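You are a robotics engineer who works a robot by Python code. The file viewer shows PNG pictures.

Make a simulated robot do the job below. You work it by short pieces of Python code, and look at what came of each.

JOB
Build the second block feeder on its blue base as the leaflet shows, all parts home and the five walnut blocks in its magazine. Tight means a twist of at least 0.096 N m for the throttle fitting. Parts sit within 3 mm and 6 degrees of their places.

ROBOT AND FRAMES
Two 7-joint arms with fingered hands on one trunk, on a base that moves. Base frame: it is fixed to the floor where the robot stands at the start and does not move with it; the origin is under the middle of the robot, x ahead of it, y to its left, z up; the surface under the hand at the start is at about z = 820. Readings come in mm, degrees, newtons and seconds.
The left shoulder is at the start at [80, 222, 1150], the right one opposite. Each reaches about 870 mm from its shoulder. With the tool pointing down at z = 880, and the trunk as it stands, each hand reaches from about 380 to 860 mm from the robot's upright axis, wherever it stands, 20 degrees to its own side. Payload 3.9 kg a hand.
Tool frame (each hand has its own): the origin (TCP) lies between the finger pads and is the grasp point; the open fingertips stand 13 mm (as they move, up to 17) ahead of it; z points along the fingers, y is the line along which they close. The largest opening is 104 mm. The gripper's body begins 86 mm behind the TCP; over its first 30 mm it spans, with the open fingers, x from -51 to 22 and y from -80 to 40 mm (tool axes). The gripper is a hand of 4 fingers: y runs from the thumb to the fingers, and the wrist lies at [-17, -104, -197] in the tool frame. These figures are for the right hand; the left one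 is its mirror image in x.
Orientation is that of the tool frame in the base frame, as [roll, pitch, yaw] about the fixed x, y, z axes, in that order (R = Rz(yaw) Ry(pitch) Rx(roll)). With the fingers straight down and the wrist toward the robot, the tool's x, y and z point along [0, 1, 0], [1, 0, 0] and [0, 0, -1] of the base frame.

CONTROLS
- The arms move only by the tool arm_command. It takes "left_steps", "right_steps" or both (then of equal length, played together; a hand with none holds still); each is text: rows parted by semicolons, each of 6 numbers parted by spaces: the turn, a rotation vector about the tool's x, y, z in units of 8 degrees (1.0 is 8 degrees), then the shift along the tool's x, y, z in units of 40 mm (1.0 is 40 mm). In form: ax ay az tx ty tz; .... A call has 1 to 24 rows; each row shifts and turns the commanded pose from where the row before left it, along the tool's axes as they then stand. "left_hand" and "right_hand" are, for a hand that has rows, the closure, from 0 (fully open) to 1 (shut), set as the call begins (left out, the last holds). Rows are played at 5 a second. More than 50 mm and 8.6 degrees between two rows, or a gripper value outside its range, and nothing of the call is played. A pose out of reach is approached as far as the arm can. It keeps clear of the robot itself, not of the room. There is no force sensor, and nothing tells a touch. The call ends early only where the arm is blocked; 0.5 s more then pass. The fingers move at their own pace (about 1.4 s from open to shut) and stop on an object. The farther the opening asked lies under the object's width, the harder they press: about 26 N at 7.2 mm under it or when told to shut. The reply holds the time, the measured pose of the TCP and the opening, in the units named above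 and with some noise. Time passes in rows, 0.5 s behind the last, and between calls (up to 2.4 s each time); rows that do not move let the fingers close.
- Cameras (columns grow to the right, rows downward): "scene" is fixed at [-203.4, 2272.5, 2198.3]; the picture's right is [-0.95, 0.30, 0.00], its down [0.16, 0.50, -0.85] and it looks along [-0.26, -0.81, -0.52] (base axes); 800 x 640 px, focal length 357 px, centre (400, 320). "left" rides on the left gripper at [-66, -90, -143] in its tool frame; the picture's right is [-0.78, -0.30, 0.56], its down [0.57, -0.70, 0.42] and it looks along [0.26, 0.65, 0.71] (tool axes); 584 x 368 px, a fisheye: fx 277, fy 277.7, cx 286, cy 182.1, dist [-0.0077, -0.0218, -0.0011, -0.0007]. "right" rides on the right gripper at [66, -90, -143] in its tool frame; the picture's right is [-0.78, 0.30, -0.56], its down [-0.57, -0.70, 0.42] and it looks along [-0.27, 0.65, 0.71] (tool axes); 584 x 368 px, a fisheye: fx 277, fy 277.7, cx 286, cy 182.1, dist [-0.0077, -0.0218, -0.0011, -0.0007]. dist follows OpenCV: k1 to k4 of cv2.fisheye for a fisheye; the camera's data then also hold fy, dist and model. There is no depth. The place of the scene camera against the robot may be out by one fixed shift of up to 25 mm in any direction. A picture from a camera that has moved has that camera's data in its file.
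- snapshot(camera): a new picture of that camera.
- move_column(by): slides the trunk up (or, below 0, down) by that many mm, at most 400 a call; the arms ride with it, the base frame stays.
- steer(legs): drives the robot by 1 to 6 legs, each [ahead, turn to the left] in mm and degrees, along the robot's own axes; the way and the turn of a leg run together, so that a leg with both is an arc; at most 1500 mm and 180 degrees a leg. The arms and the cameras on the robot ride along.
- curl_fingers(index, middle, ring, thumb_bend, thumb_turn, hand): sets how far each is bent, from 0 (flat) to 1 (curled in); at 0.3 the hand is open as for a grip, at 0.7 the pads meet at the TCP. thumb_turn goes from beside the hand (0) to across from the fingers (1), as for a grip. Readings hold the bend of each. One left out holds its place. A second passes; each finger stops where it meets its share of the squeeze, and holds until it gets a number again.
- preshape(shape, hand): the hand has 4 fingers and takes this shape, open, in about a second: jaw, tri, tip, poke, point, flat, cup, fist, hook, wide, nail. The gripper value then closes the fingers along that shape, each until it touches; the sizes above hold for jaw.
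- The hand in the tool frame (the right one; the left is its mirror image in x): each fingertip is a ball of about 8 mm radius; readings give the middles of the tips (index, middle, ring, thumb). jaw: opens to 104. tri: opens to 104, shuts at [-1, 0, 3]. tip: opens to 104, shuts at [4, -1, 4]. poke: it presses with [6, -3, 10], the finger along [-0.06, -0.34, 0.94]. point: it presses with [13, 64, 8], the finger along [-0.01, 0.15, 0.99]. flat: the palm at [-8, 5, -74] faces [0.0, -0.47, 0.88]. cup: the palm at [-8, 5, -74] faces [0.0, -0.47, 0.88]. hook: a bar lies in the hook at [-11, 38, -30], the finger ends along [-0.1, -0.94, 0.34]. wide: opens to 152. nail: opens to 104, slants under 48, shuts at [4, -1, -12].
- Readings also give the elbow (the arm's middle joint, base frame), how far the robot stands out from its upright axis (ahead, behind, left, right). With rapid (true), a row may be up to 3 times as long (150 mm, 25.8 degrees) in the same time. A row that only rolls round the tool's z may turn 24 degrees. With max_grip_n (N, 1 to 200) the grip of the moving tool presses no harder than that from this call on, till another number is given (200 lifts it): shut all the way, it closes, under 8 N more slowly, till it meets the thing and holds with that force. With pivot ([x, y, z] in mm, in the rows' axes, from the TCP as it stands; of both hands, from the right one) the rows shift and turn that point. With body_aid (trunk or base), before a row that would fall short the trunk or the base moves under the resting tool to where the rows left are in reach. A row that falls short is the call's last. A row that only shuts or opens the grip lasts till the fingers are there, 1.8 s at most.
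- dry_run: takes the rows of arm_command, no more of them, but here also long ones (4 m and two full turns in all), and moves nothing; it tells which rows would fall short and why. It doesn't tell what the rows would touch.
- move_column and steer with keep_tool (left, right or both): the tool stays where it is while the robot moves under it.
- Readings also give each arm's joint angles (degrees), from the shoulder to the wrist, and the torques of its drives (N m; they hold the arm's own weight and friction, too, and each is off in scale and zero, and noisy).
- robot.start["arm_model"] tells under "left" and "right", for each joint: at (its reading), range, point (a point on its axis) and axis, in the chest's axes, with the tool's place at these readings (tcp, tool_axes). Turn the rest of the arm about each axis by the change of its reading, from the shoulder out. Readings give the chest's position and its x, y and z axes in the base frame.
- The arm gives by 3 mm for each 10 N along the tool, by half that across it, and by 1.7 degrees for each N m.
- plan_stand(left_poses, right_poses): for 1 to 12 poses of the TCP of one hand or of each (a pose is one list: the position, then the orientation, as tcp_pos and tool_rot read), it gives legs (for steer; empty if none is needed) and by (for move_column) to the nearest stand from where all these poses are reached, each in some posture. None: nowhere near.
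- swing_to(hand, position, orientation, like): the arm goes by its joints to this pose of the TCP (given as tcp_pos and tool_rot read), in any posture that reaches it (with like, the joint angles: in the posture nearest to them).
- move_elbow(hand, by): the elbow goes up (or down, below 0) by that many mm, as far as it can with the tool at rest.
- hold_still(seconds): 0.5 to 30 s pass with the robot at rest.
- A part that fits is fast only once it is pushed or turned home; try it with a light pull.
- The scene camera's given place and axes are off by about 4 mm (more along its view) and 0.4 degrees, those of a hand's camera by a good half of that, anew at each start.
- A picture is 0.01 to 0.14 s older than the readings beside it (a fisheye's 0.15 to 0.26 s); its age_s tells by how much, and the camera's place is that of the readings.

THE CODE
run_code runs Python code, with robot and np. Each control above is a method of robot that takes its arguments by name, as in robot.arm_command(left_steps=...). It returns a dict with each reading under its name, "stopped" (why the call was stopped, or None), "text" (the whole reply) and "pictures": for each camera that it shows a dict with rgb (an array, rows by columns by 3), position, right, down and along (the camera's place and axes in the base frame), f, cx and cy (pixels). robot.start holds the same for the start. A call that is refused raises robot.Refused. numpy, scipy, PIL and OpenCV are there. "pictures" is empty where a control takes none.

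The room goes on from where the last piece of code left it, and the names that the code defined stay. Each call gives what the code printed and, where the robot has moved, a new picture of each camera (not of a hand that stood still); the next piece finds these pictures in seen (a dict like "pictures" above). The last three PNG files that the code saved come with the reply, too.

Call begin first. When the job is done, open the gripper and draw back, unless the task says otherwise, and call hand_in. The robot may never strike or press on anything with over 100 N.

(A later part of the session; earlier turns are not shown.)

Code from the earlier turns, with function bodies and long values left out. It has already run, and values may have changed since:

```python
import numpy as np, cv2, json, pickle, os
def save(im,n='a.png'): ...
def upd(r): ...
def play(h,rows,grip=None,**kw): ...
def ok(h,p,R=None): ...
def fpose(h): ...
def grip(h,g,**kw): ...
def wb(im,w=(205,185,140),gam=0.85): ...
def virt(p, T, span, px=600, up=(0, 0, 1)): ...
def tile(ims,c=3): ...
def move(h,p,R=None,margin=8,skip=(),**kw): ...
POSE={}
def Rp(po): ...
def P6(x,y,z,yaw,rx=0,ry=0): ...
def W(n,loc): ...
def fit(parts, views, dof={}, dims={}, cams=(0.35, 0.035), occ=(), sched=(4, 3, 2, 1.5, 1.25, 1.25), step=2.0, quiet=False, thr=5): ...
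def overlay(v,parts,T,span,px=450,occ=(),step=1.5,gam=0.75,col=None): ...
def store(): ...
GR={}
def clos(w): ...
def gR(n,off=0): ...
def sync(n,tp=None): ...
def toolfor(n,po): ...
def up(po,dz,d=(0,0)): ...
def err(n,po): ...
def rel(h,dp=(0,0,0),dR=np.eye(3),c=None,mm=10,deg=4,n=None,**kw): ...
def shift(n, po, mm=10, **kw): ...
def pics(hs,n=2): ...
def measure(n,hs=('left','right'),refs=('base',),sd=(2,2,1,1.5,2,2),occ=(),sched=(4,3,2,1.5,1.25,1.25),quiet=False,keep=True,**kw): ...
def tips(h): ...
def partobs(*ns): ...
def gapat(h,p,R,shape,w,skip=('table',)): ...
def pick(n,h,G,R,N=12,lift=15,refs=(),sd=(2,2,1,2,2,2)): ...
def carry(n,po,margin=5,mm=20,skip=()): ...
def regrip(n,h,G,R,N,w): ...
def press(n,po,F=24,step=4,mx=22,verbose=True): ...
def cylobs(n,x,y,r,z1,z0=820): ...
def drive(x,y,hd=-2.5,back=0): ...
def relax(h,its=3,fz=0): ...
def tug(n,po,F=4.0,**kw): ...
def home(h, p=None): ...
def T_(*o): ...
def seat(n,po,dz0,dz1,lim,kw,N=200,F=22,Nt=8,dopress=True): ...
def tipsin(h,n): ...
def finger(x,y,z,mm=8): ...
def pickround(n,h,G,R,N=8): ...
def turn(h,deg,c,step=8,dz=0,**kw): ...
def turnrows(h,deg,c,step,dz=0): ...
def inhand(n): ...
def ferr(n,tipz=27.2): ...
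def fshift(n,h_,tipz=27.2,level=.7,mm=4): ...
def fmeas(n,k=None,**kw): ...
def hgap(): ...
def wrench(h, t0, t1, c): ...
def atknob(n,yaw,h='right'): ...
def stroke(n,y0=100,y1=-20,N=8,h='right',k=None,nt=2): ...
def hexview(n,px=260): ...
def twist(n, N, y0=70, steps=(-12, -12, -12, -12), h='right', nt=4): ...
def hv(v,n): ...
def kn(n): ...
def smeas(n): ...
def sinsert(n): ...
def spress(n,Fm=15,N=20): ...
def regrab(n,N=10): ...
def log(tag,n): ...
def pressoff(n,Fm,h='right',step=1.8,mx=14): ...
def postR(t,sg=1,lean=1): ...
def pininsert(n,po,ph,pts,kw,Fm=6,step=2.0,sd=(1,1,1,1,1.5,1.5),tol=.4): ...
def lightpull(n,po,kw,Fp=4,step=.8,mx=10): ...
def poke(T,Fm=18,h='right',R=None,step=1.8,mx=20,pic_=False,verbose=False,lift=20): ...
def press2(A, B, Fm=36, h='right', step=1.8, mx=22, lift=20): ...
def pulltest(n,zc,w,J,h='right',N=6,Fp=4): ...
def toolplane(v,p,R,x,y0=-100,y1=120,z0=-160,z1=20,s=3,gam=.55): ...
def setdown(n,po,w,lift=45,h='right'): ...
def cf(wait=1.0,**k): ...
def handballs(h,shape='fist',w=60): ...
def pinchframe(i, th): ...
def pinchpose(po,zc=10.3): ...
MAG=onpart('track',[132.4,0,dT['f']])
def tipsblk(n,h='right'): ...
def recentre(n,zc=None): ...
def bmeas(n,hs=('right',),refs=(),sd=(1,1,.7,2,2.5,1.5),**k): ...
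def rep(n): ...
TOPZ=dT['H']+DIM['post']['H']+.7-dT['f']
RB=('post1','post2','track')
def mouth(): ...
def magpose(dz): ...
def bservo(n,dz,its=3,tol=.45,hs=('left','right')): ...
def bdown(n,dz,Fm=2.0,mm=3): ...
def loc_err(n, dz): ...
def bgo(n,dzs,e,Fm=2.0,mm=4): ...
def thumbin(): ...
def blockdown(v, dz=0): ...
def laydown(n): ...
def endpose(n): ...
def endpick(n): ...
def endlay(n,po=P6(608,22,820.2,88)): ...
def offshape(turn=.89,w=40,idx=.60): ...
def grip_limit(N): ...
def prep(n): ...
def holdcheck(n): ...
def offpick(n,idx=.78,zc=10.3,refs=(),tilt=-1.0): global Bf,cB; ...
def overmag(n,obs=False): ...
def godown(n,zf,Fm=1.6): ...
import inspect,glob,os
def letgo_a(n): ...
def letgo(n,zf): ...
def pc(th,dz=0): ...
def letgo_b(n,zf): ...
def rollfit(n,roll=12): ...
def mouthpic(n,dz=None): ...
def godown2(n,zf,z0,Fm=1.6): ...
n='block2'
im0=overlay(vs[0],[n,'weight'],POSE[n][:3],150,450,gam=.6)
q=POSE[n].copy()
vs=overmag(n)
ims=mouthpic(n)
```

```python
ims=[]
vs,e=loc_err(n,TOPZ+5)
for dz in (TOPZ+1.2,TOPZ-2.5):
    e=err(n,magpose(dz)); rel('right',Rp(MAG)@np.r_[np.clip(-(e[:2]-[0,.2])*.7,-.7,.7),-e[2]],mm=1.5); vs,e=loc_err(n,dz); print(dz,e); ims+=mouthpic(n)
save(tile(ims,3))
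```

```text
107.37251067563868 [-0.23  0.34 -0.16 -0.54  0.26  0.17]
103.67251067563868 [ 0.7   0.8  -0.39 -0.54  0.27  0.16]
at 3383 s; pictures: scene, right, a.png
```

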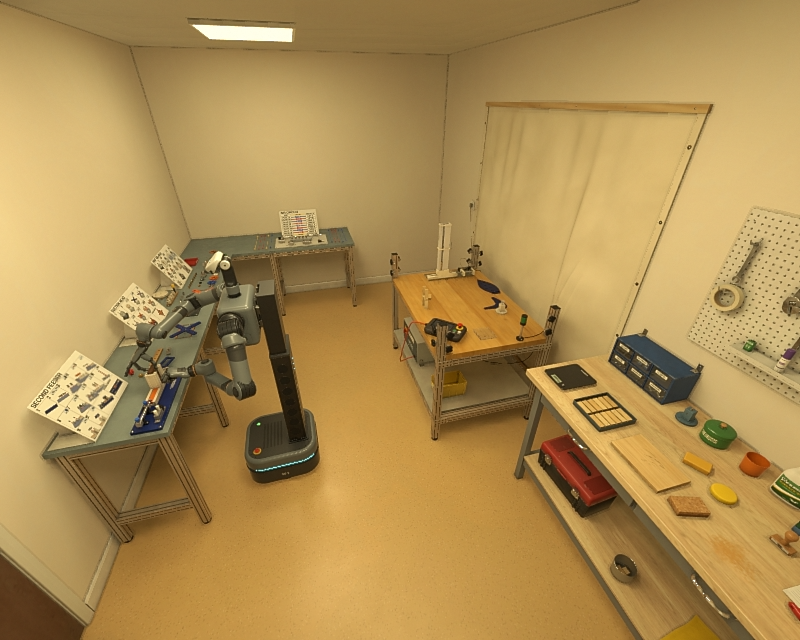

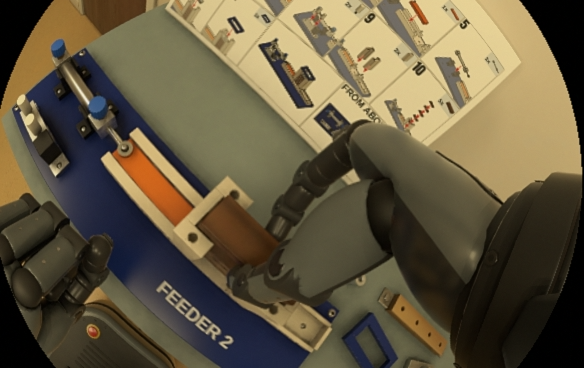

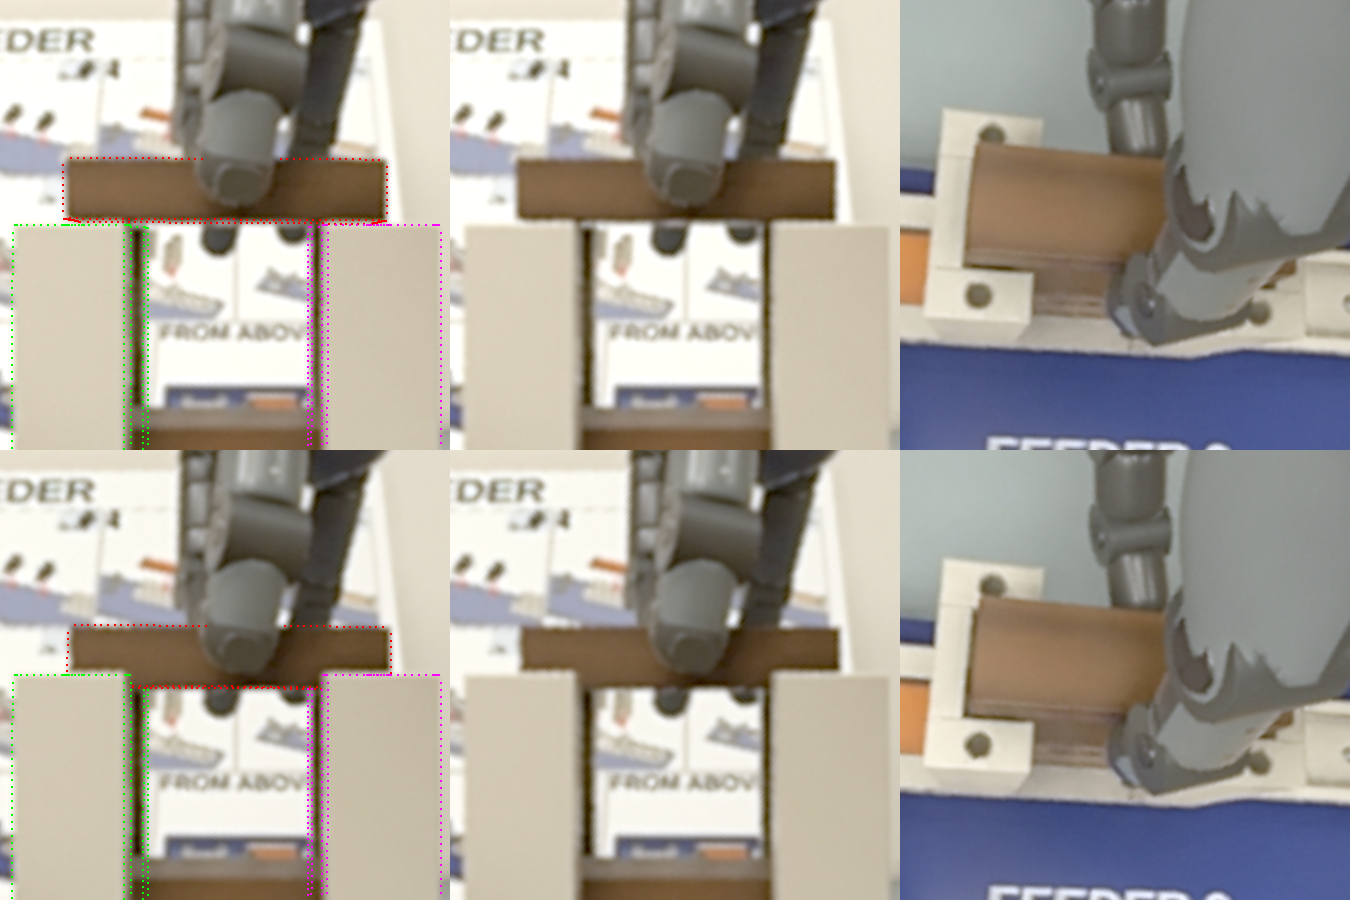

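```python
vs,zf=godown2(n,59.2,TOPZ+2); print(zf)
save(tile([overlay(vs[0],[n,'post1','post2'],up(MAG,55)[:3],130,600,gam=.6),wb(virt(vs[1],up(MAG,55)[:3],130,600)['rgb'],gam=.6)],2))
```

```text
96 [ 0.12  0.1   0.68 -0.55  0.26  0.17] F [-0.9  -0.88  0.96]
84 [-0.35  0.02 -0.8  -0.55  0.25  0.16] F [ 0.28  0.04 -0.34]
72 [ 0.13 -0.42 -0.51 -0.54  0.24  0.16] F [ 0.31  0.07 -0.28]
65 [ 0.1  -0.28  0.65 -0.55  0.26  0.17] F [ 0.4   0.22 -0.6 ]
62 [-0.1   0.14 -0.08 -0.52  0.25  0.17] F [ 0.49  0.29 -0.25]
60 [-0.08  0.29  0.84 -0.55  0.23  0.15] F [ 0.28 -0.23  0.04]
59 [ 0.22  0.42  0.92 -0.52  0.33  0.18] F [0.69 0.59 2.53]
59.61822686779363
at 3397 s; pictures: scene, right, a.png
```

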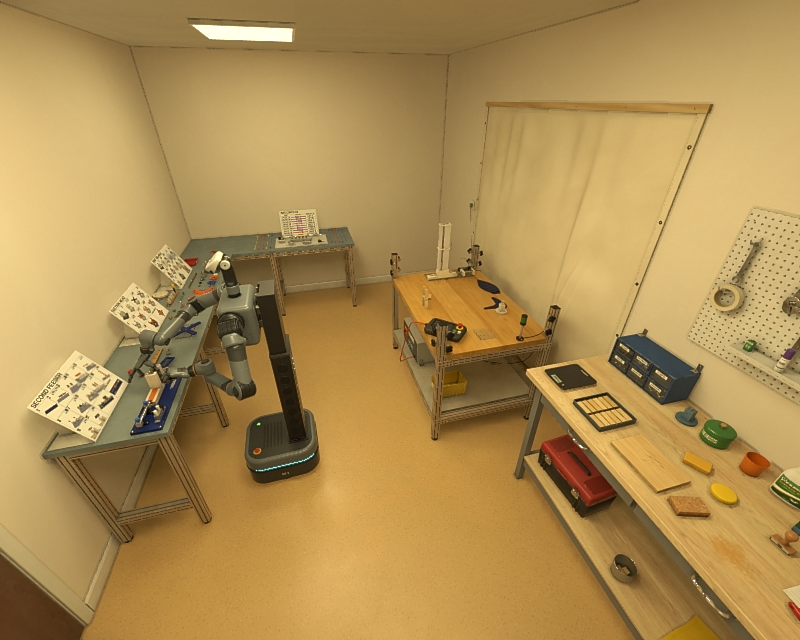

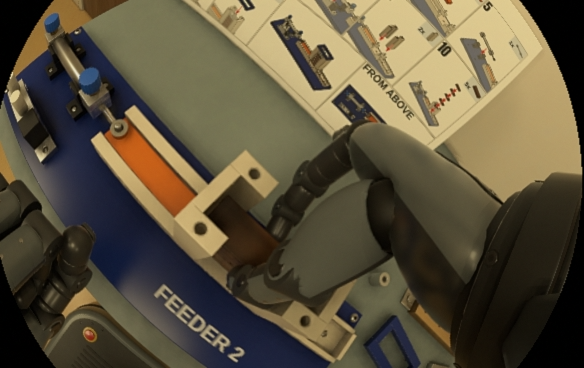

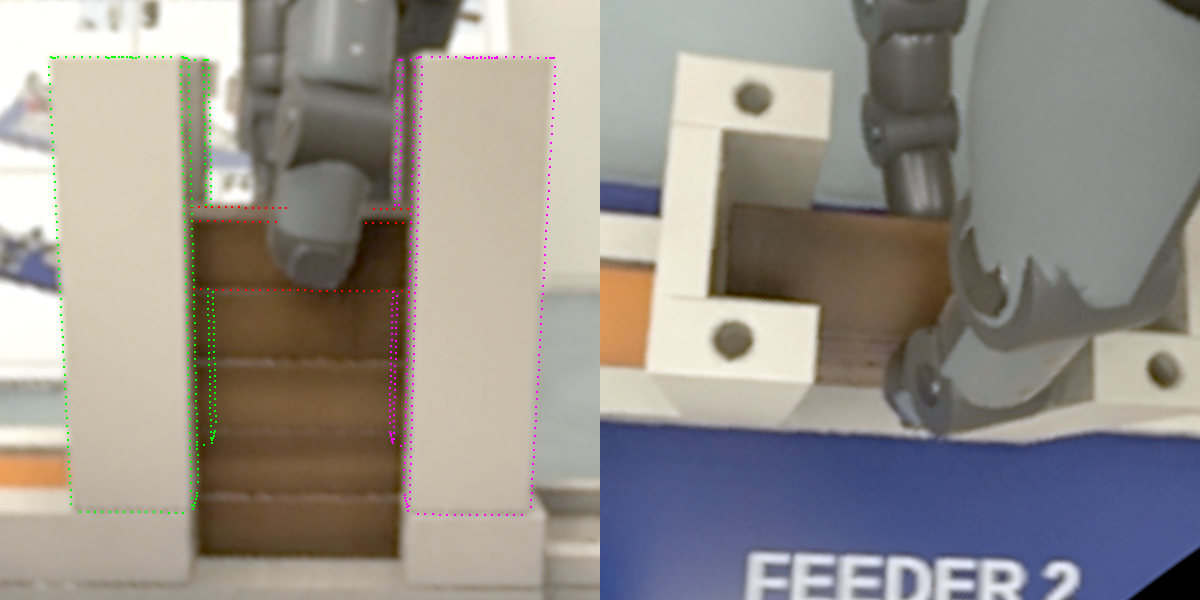

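```python
rel('right',Rp(MAG)@[-.6,0,0],mm=2); letgo(n,59.6)
```

```text
{'index': 0.61} index [8.1, 19.3, 3.4] thumb [15.1, -35.8, 3.2] [0.62, 0.0, 0.0, 0.37, 0.89]
[ -5.1  27.6  57.6   0.5 -25.7  72.3]
[-0.15 -0.52 60.48  0.8  -0.09  0.09]
at 3405 s; pictures: scene, right, a.png
```

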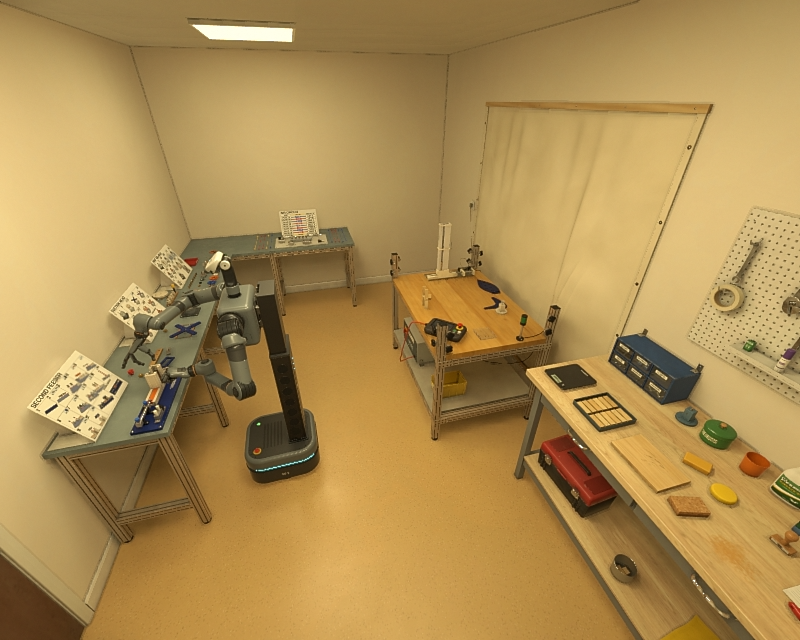

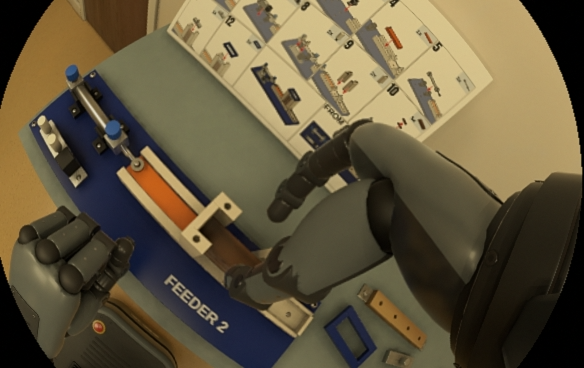

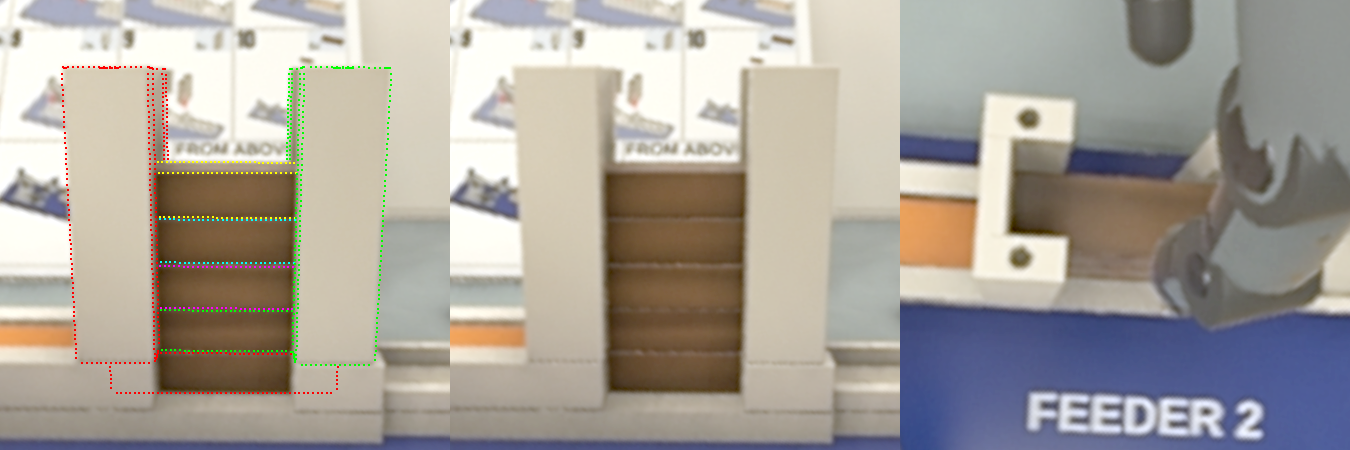

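```python
import re
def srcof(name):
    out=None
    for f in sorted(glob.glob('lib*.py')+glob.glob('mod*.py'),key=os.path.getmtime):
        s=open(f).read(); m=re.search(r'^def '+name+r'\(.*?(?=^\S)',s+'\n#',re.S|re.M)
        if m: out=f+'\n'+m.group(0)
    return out
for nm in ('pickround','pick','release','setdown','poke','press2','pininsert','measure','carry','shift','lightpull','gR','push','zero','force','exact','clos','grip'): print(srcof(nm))
vs=pics(['left','right'],4); print(POSE.get('leaf'))
```

```text
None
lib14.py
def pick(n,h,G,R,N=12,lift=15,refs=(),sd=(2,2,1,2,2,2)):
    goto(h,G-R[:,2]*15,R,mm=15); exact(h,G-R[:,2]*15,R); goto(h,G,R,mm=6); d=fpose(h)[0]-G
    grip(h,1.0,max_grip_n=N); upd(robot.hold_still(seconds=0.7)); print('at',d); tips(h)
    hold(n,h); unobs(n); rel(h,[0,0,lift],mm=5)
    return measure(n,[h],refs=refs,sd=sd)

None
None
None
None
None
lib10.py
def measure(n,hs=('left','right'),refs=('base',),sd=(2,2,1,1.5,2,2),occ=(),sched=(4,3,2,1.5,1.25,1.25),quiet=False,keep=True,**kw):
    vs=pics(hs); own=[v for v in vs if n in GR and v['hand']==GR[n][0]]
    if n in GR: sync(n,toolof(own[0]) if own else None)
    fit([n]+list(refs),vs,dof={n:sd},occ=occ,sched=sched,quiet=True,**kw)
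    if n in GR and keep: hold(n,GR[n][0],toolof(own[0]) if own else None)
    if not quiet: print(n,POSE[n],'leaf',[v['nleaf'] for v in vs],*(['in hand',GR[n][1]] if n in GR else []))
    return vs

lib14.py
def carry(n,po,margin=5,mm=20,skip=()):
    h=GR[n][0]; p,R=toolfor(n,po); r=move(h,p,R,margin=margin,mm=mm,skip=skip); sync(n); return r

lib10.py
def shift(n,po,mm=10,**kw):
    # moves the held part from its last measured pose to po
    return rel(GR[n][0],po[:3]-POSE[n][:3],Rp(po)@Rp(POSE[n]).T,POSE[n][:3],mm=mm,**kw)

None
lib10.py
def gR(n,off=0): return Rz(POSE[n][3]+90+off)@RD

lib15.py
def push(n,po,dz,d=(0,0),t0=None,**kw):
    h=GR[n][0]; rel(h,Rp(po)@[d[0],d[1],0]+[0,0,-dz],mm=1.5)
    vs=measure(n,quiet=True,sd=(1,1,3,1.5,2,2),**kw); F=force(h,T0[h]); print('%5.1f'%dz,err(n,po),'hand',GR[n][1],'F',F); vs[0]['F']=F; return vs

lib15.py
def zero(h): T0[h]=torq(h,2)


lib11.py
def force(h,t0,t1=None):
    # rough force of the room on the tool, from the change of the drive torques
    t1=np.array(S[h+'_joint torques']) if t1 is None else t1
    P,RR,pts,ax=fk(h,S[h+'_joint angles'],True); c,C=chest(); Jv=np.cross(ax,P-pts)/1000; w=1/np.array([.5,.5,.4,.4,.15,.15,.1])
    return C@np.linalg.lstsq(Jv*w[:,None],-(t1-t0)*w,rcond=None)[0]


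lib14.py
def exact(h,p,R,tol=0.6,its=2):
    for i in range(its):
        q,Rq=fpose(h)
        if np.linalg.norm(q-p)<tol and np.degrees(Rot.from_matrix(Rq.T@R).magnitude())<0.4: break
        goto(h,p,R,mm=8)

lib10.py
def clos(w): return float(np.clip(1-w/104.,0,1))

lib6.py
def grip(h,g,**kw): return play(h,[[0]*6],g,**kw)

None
at 3405 s; pictures: scene
```

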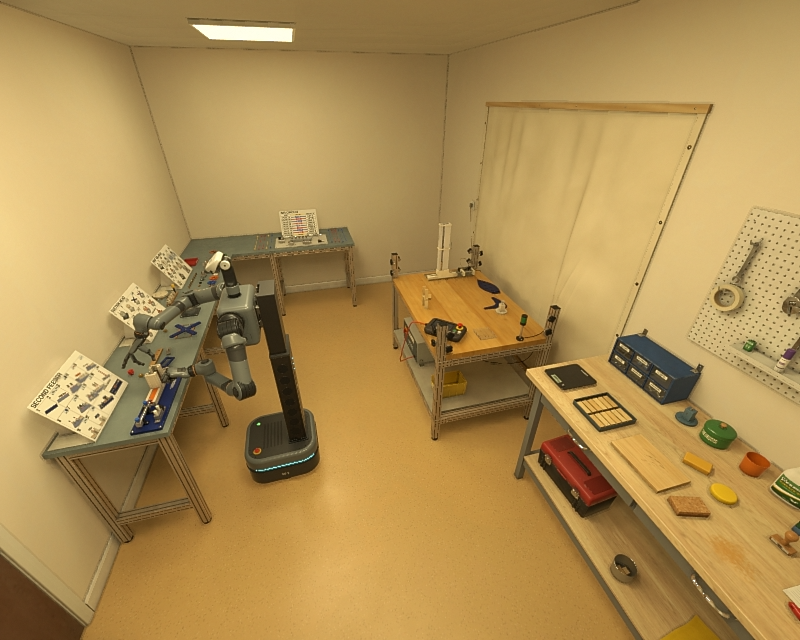

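```python
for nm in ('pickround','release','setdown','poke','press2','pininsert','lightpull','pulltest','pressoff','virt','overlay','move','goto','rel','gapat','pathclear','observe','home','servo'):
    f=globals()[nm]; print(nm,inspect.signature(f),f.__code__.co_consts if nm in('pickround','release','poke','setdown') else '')
save(tile([wb(virt(vs[0],np.array([860,600,870.]),260,800)['rgb'],gam=1.0),wb(virt(vs[1],np.array([860,600,870.]),260,800)['rgb'],gam=.9)],2))
```

```text
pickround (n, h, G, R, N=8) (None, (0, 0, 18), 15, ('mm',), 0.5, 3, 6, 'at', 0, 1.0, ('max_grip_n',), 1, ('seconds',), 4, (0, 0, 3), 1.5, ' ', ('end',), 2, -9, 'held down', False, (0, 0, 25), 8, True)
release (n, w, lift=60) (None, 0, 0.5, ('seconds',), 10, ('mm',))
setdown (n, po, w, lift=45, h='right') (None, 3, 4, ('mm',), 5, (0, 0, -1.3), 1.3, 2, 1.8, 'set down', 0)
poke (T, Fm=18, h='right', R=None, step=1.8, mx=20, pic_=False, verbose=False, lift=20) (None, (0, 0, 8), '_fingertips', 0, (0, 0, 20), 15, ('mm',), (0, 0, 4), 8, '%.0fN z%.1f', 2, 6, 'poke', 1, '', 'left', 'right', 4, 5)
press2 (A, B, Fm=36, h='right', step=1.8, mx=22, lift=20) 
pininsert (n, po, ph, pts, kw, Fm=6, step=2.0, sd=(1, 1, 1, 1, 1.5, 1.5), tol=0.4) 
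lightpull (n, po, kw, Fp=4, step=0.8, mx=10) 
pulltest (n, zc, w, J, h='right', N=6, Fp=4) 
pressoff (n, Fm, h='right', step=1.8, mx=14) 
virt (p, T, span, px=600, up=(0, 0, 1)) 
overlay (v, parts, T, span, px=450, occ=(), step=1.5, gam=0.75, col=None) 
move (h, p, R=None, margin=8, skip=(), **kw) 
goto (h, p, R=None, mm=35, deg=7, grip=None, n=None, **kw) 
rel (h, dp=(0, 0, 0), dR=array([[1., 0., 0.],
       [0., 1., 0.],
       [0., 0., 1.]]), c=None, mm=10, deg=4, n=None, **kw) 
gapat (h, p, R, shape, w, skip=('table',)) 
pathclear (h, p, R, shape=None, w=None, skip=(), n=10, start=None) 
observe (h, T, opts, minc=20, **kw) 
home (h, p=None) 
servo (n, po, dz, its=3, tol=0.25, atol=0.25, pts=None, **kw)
at 3405 s; pictures: a.png
```

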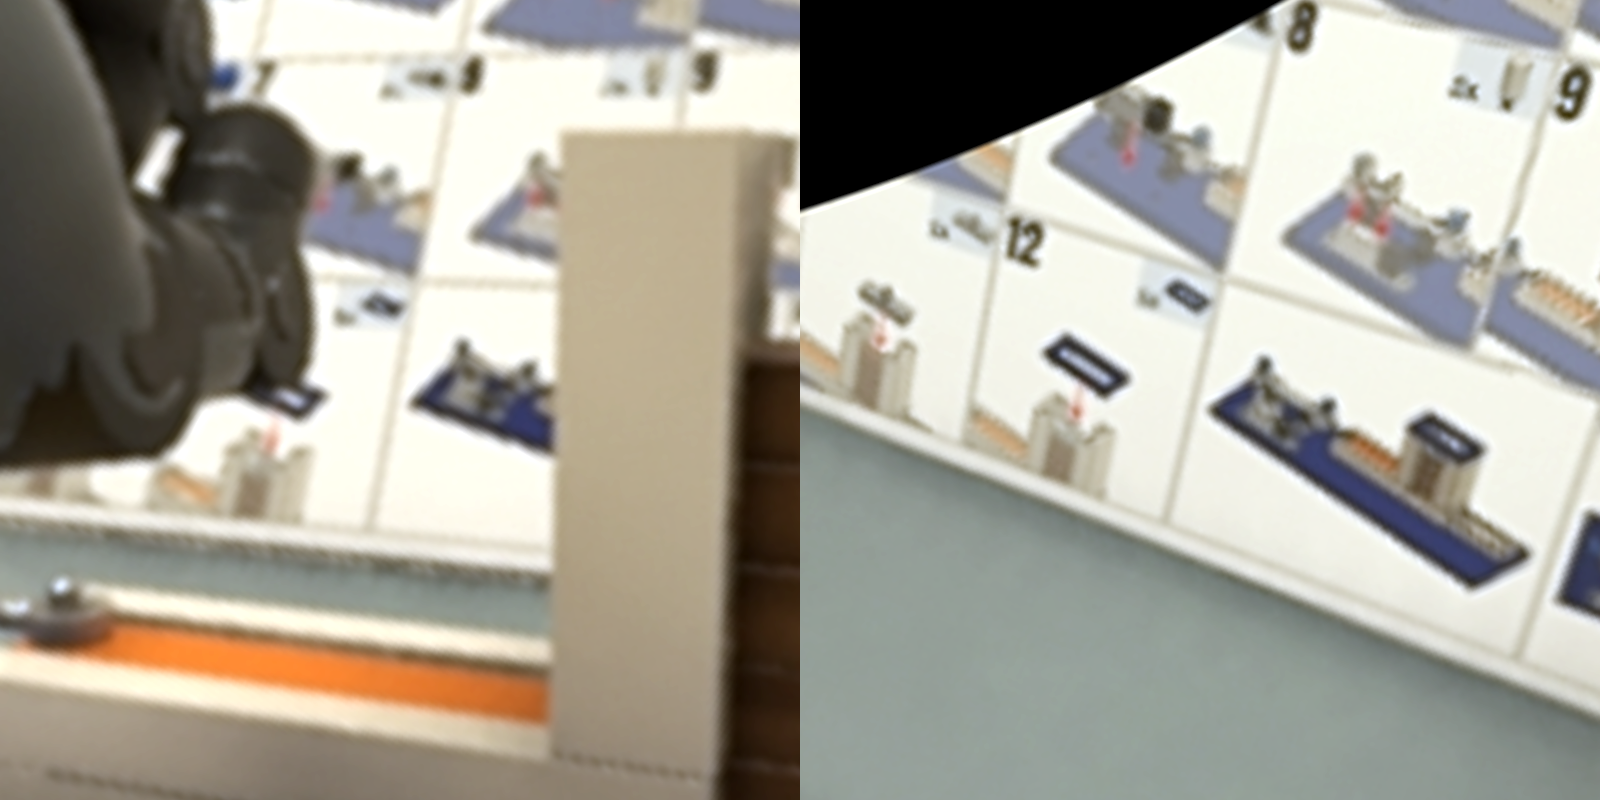

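```python
n='weight'; rel('right',[0,0,20],mm=10)
Rw=gR(n,-6); move('right',POSE[n][:3]+[-10,-25,115],Rw)
upd(robot.preshape(shape='tip',hand='right')); grip('right',clos(30),max_grip_n=200); upd(robot.hold_still(seconds=2)); tips('right')
v1=pics(['right'],3); move('right',POSE[n][:3]+[0,-5,70],Rw,mm=20); v2=pics(['right'],3)
p0=POSE[n].copy(); fit([n,'rack','frame'],v1+v2,dof={n:(1.5,1.5,.1,1.5,0,0)},step=1.2,thr=3,quiet=True); print(POSE[n]-p0); partobs(n)
Rw=gR(n,-6); G=W(n,[0,0,20.8])-Rw@[4.4,-1.6,3.5]; print(G,gapat('right',G,Rw,'tip',30,skip=(n,'table')),gapat('right',G,Rw,'tip',30,skip=('table',)))
save(tile([overlay(v,[n],W(n,[0,0,12]),110,500,gam=.7) for v in v1+v2],2))
```

```text
right w 29.6 [[9.2, 22.2, 3.7], [-11.2, -3.2, -46.3], [-29.9, -7.1, -53.7], [0.0, -23.1, 2.2]] [0.59, 0.93, 0.95, 0.59, 1.0]
[-1.69 -1.13 -0.01  0.03  0.    0.  ]
[673.3   80.13 844.43] (10.2, 'rack#0') (6.2, 'weight#0')
at 3416 s; pictures: scene, right, a.png
```

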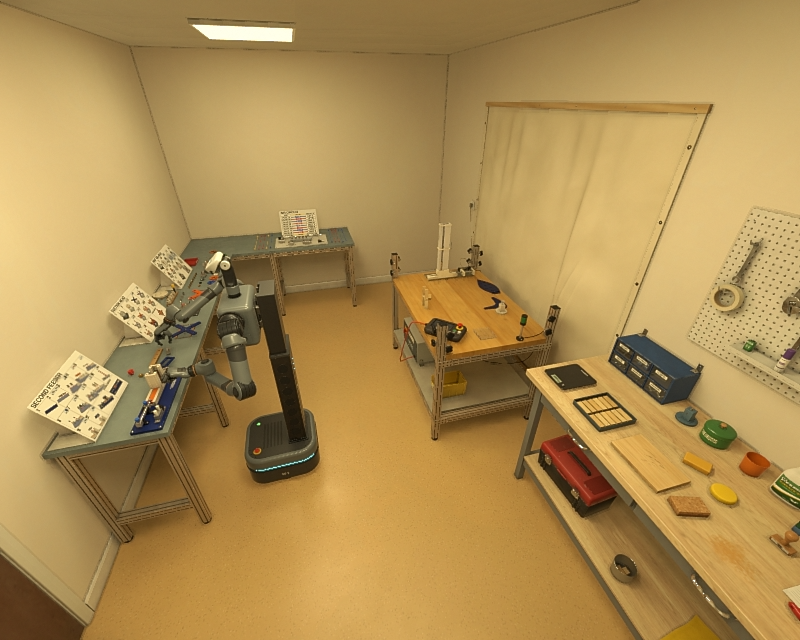

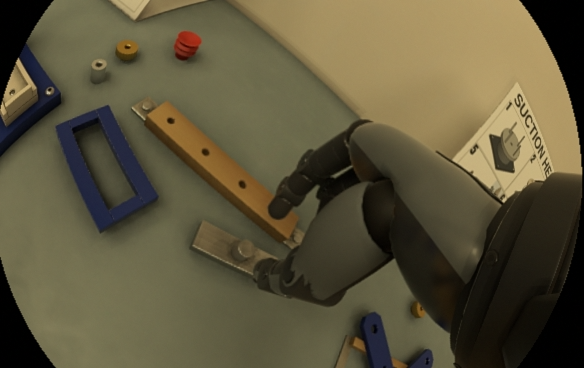

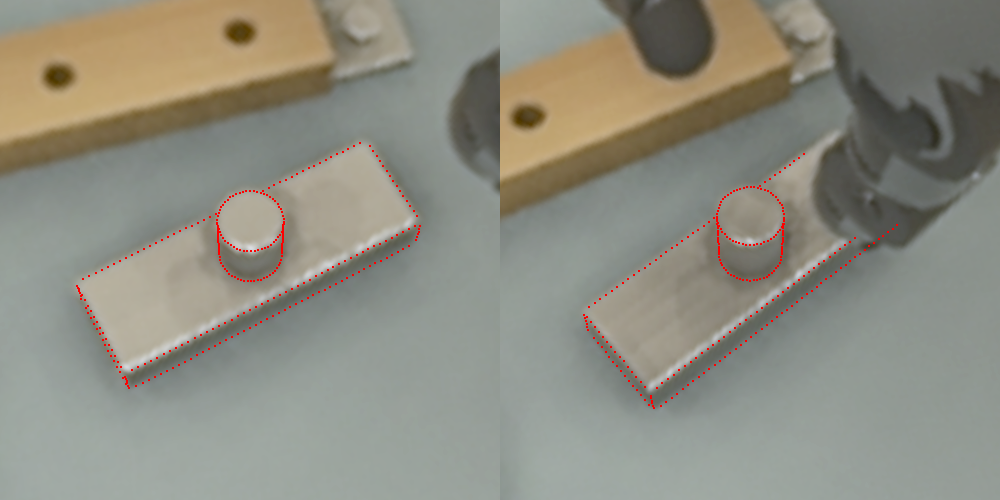

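```python
vs=pick(n,'right',G,Rw,N=12,lift=10,refs=('rack',),sd=(1.5,1.5,1.5,3,3,3)); print(tipsblk(n).ravel())
upd(robot.hold_still(seconds=2)); vs=measure(n,['right'],refs=('rack',),sd=(1,1,1,3,3,3),thr=3,step=1.2); tips('right')
save(tile([overlay(vs[0],[n],W(n,[0,0,12]),110,500,gam=.7),wb(virt(vs[0],W(n,[0,0,12]),110,500)['rgb'],gam=.7)],2))
```

```text
at [ 0.46  0.36 -0.6 ]
right w 9.9 [[7.9, 11.6, 4.1], [-11.4, -2.5, -57.6], [-29.1, -5.6, -64.2], [-0.8, -13.0, 2.2]] [0.68, 1.0, 1.0, 0.66, 1.0]
weight [671.35  83.84 831.05 -76.    -0.26  -0.55] leaf [0] in hand [ 3.99 -1.65 23.49]
[ -1.4  13.7  19.3   2.3 -11.9  21.1]
weight [671.38  83.85 830.98 -75.93  -0.37  -0.49] leaf [0] in hand [ 3.98 -1.66 23.54]
right w 10.5 [[7.9, 11.6, 4.1], [-10.9, -2.7, -58.3], [-29.1, -5.6, -64.2], [0.0, -13.1, 2.1]] [0.68, 1.0, 1.0, 0.66, 1.0]
at 3425 s; pictures: scene, right, a.png
```

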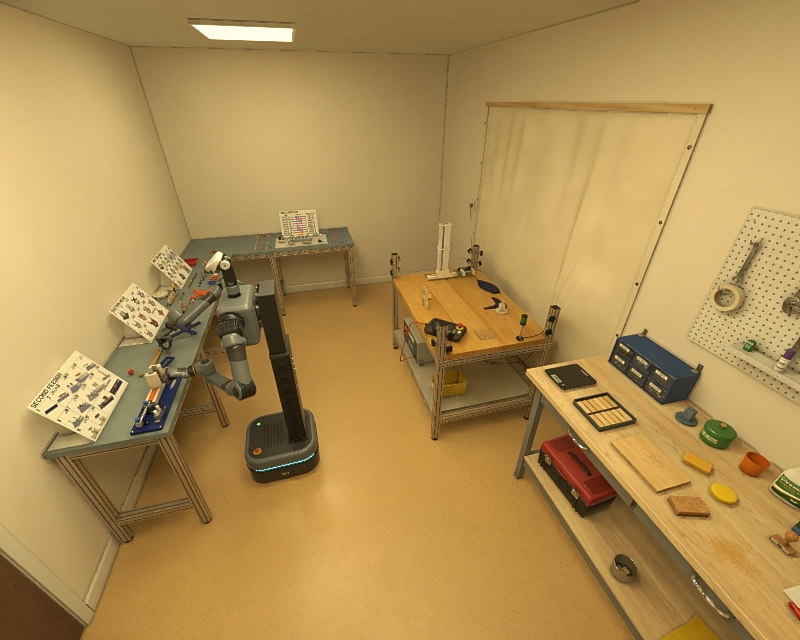

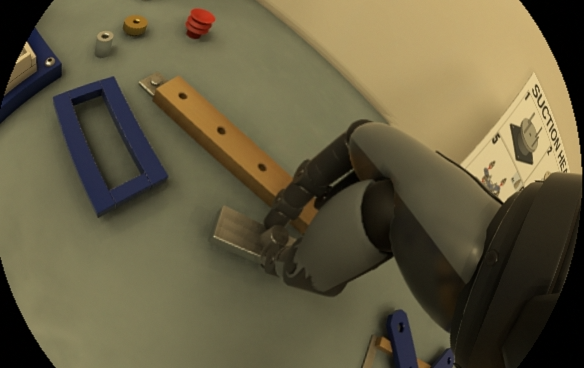

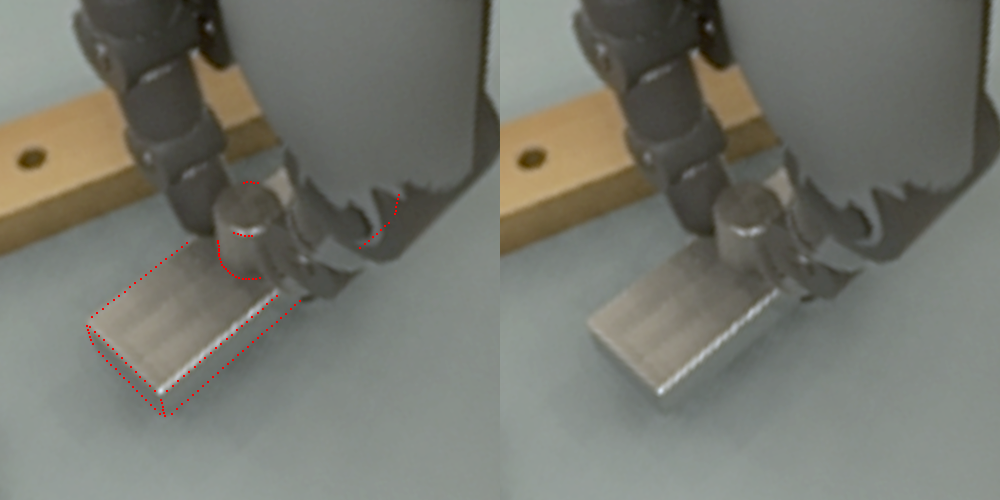

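```python
rel('right',[-25,0,4],mm=8)
p,R=fpose('right'); rows=[]
for d in ([0,0,14],[0,0,-14],[-12,0,0],[12,0,0],[0,12,0],[0,-12,0]): rows+=[[0,0,0]+list(R.T@np.array(d,float)/40),[0]*6]
play('right',rows); upd(robot.hold_still(seconds=4)); vs=measure(n,['right'],refs=('rack',),sd=(1,1,1,3,3,3),thr=3,step=1.2); rep(n); tips('right')
save(tile([overlay(vs[0],[n],W(n,[0,0,12]),110,500,gam=.7),wb(virt(vs[0],W(n,[0,0,12]),110,500)['rgb'],gam=.7)],2))
p,R=toolfor(n,up(MAG,75)); print(gapat('right',p,R,'tip',12,skip=(n,'table')),gapat('right',p,R,'tip',28,skip=(n,'table')),ok('right',p,R))
```

```text
weight [646.42  84.   835.05 -77.24  -1.46  -0.28] leaf [0] in hand [ 4.09 -1.82 23.84]
[646.42  84.   835.05 -77.24  -1.46  -0.28] hand [ 4.09 -1.82 23.84] [178.5   0.2 171.8] tips [ -2.5  13.3  20.    1.4 -12.3  21.5]
right w 9.9 [[7.9, 11.6, 4.1], [-10.9, -2.7, -58.3], [-29.1, -5.6, -64.2], [0.4, -13.1, 1.9]] [0.68, 1.0, 1.0, 0.66, 1.0]
(10.1, 'post1#1') (11.2, 'post1#1') True
at 3434 s; pictures: scene, right, a.png
```

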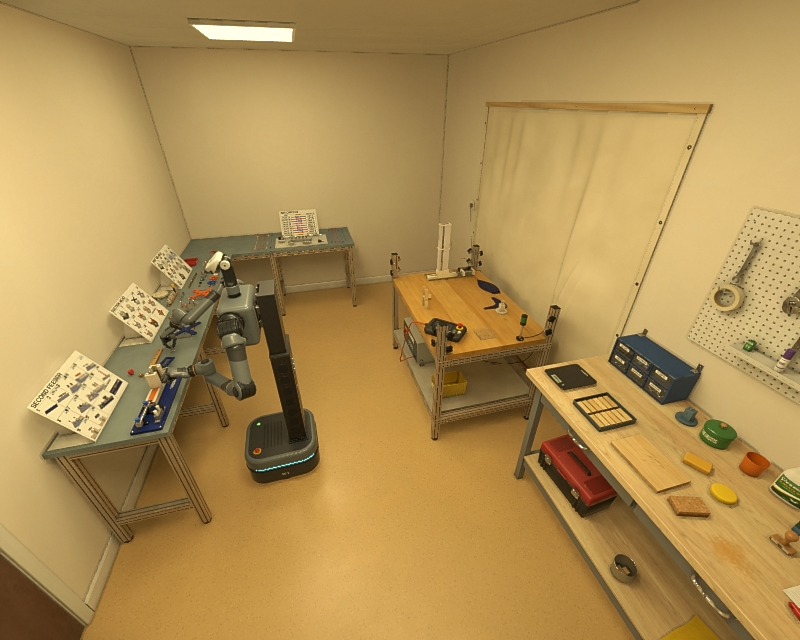

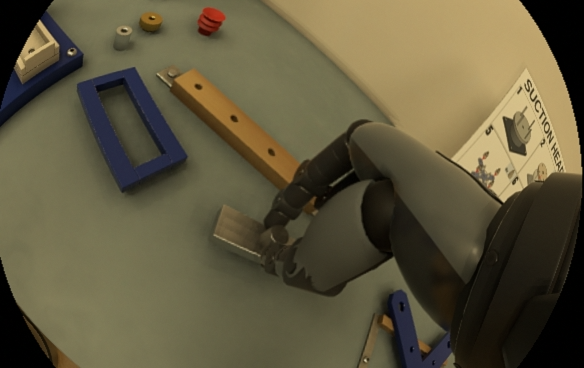

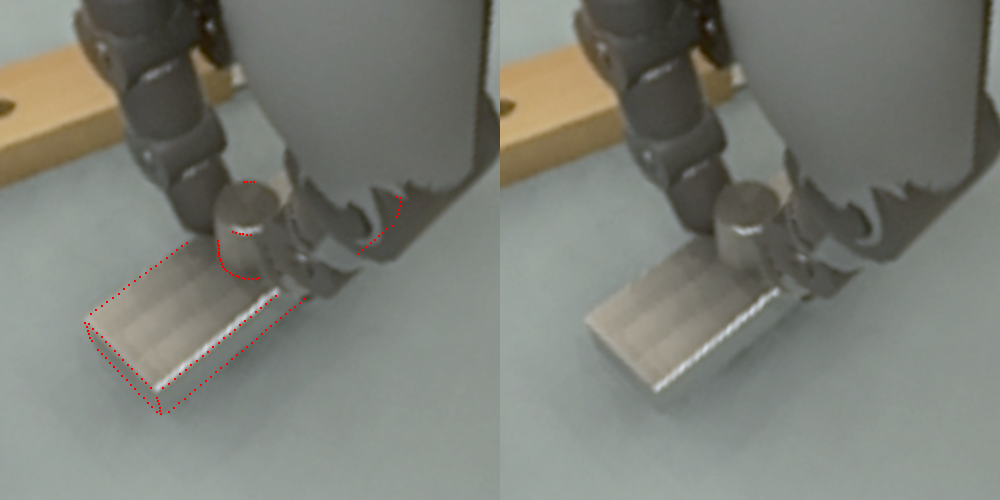

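```python
carry(n,P6(590,110,860,-88),margin=5,mm=10); carry(n,P6(590,250,985,-92),margin=10,mm=14); carry(n,up(MAG,TOPZ+30),margin=10,mm=14)
carry(n,up(MAG,TOPZ+9),margin=3,mm=8)
vs=bmeas(n,('left','right'),RB,sd=(1.5,1.5,1,2,2.5,2.5)); print(err(n,MAG),hgap()); rep(n)
vs=bservo(n,TOPZ+5,its=2); rep(n); save(tile(mouthpic(n)+[overlay(vs[1],[n,'post1','post2'],up(MAG,TOPZ)[:3],110,450,gam=.6)],4))
```

```text
[  0.11   0.25 114.42  -0.78  -0.14  -0.98] 84.9
[638.79 449.89 960.02 -93.32  -0.91  -0.02] hand [ 4.21 -1.78 24.33] [178.    0.6 172.8] tips [ -1.6  12.7  20.8   2.8 -12.8  22.1]
111.17251067563868 [-0.05 -0.57  0.36  1.34  0.01  0.21]
111.17251067563868 [ 0.18  0.38 -0.27 -0.15 -0.3   0.14]
[638.27 449.92 956.5  -92.2   -0.28  -0.17] hand [ 4.25 -1.63 24.41] [179.1   0.8 172.7] tips [ -1.   12.8  20.8   3.3 -12.7  22.6]
at 3446 s; pictures: scene, right, a.png
```

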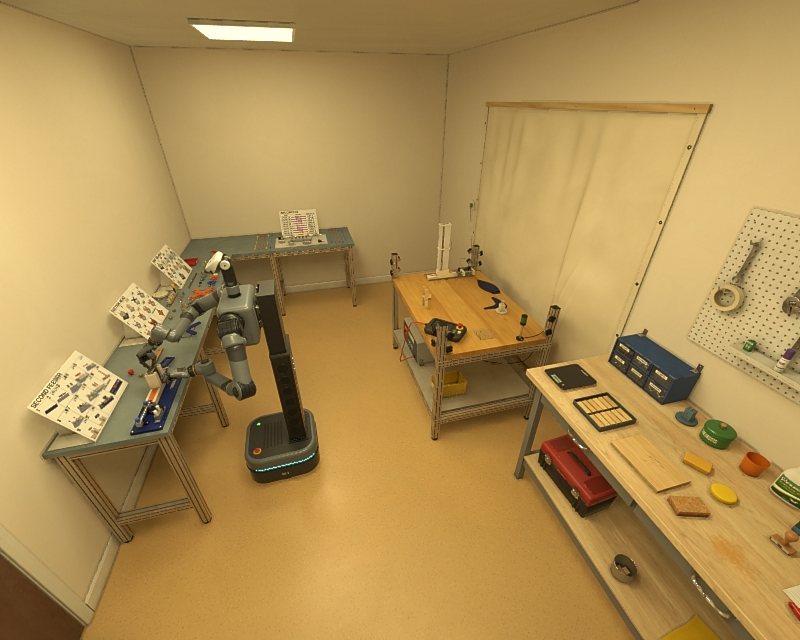

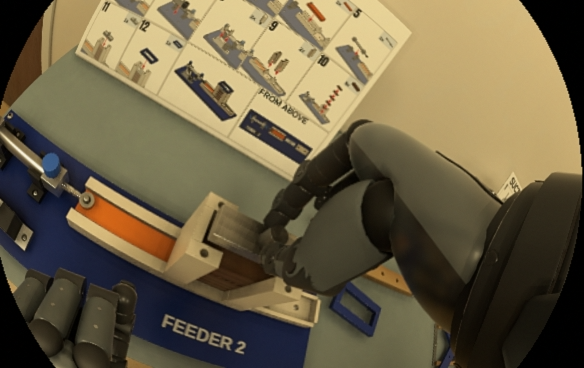

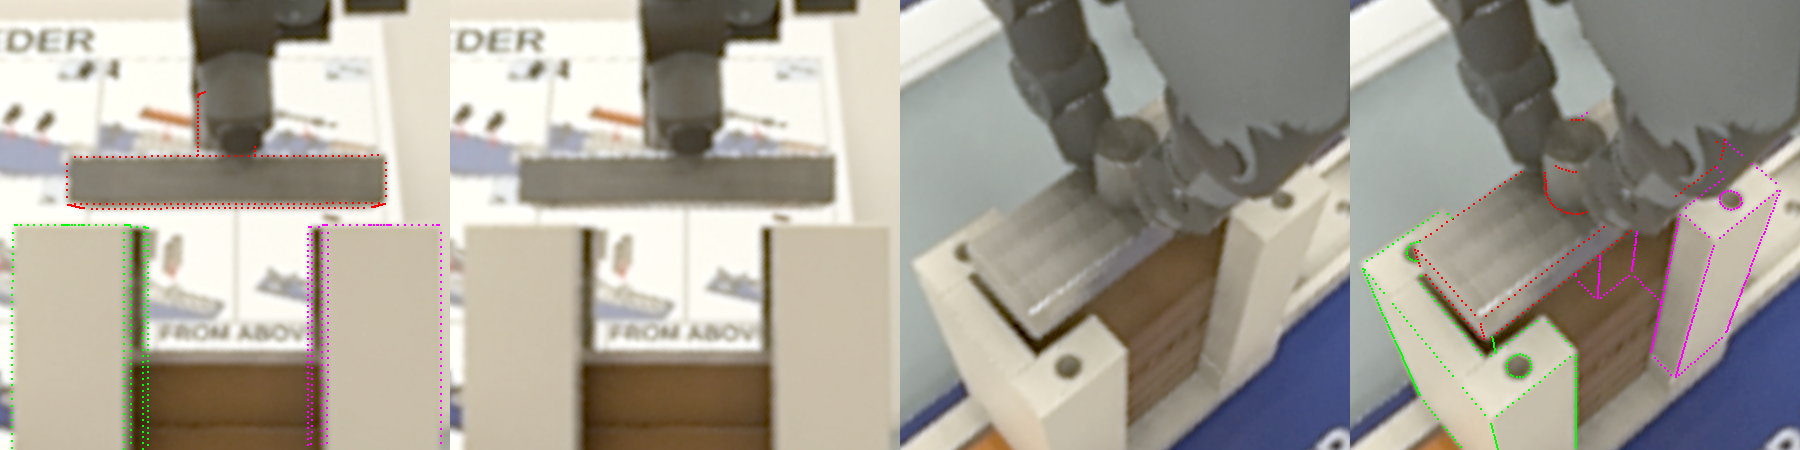

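```python
ims=[]
for dz in (TOPZ+1.2,TOPZ-2.5):
    e=err(n,magpose(dz)); rel('right',Rp(MAG)@np.r_[np.clip(-(e[:2]-[0,.1])*.7,-.7,.7),-e[2]],mm=1.5); vs,e=loc_err(n,dz); print(dz,e); ims+=mouthpic(n)
save(tile(ims,3))
```

```text
107.37251067563868 [-0.04  0.35 -0.4  -0.15 -0.3   0.14]
103.67251067563868 [-0.33 -0.03  0.6  -0.15 -0.29  0.15]
at 3450 s; pictures: scene, right, a.png
```

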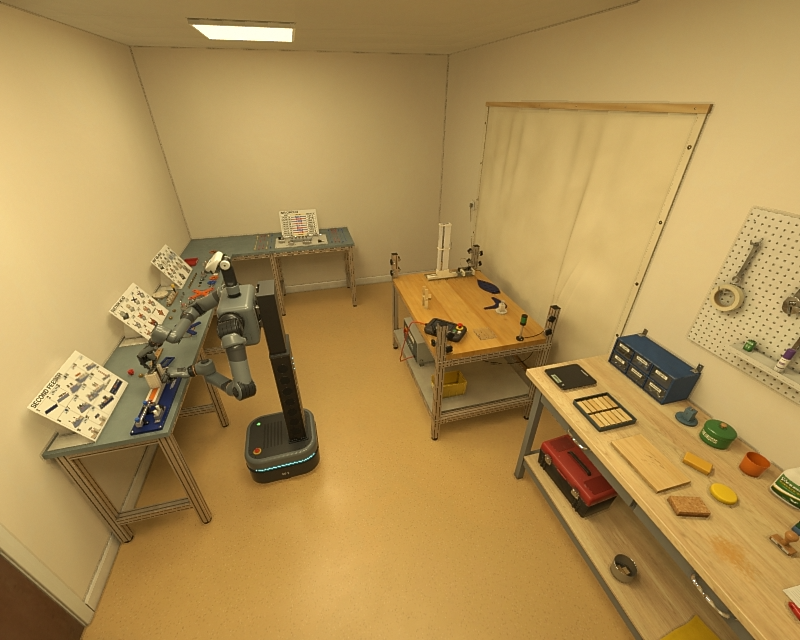

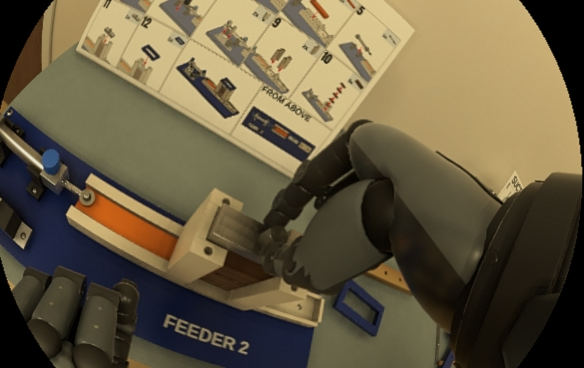

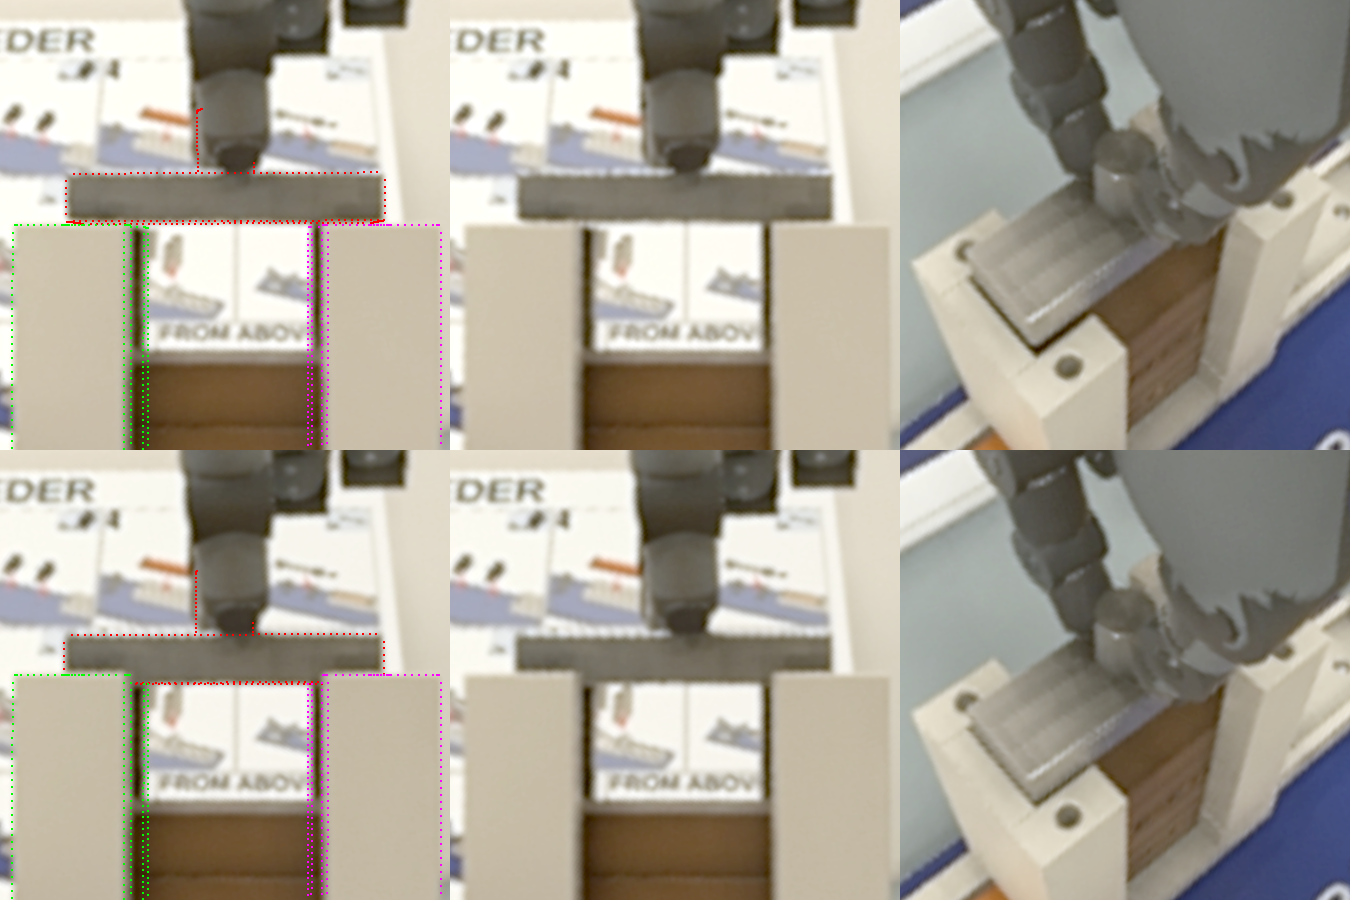

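```python
vs,zf=godown2(n,74.8,TOPZ+2,Fm=2.6); print(zf)
save(tile([overlay(vs[0],[n,'post1','post2'],up(MAG,85)[:3],130,600,gam=.6),wb(virt(vs[1],up(MAG,85)[:3],130,600)['rgb'],gam=.6)],2))
```

```text
96 [ 0.08  0.39 -0.5  -0.14 -0.29  0.14] F [ 0.42  0.14 -0.32]
84 [-0.1   0.41  0.21 -0.16 -0.31  0.12] F [-0.19  0.01 -0.29]
81 [ 0.51 -0.45 -0.14 -0.14 -0.32  0.12] F [ 0.51 -0.05 -0.38]
78 [-0.11  0.11  0.48 -0.15 -0.3   0.13] F [0.29 0.18 0.02]
76 [-0.57 -0.05 -0.47 -0.15 -0.3   0.12] F [ 0.24 -0.05 -0.18]
74 [-0.71  0.13  0.57 -0.11 -0.29  0.13] F [0.53 0.17 0.6 ]
73 [-0.07  0.1   1.36 -0.07 -0.27  0.12] F [0.29 0.13 3.96]
74.16332574756952
at 3462 s; pictures: scene, right, a.png
```

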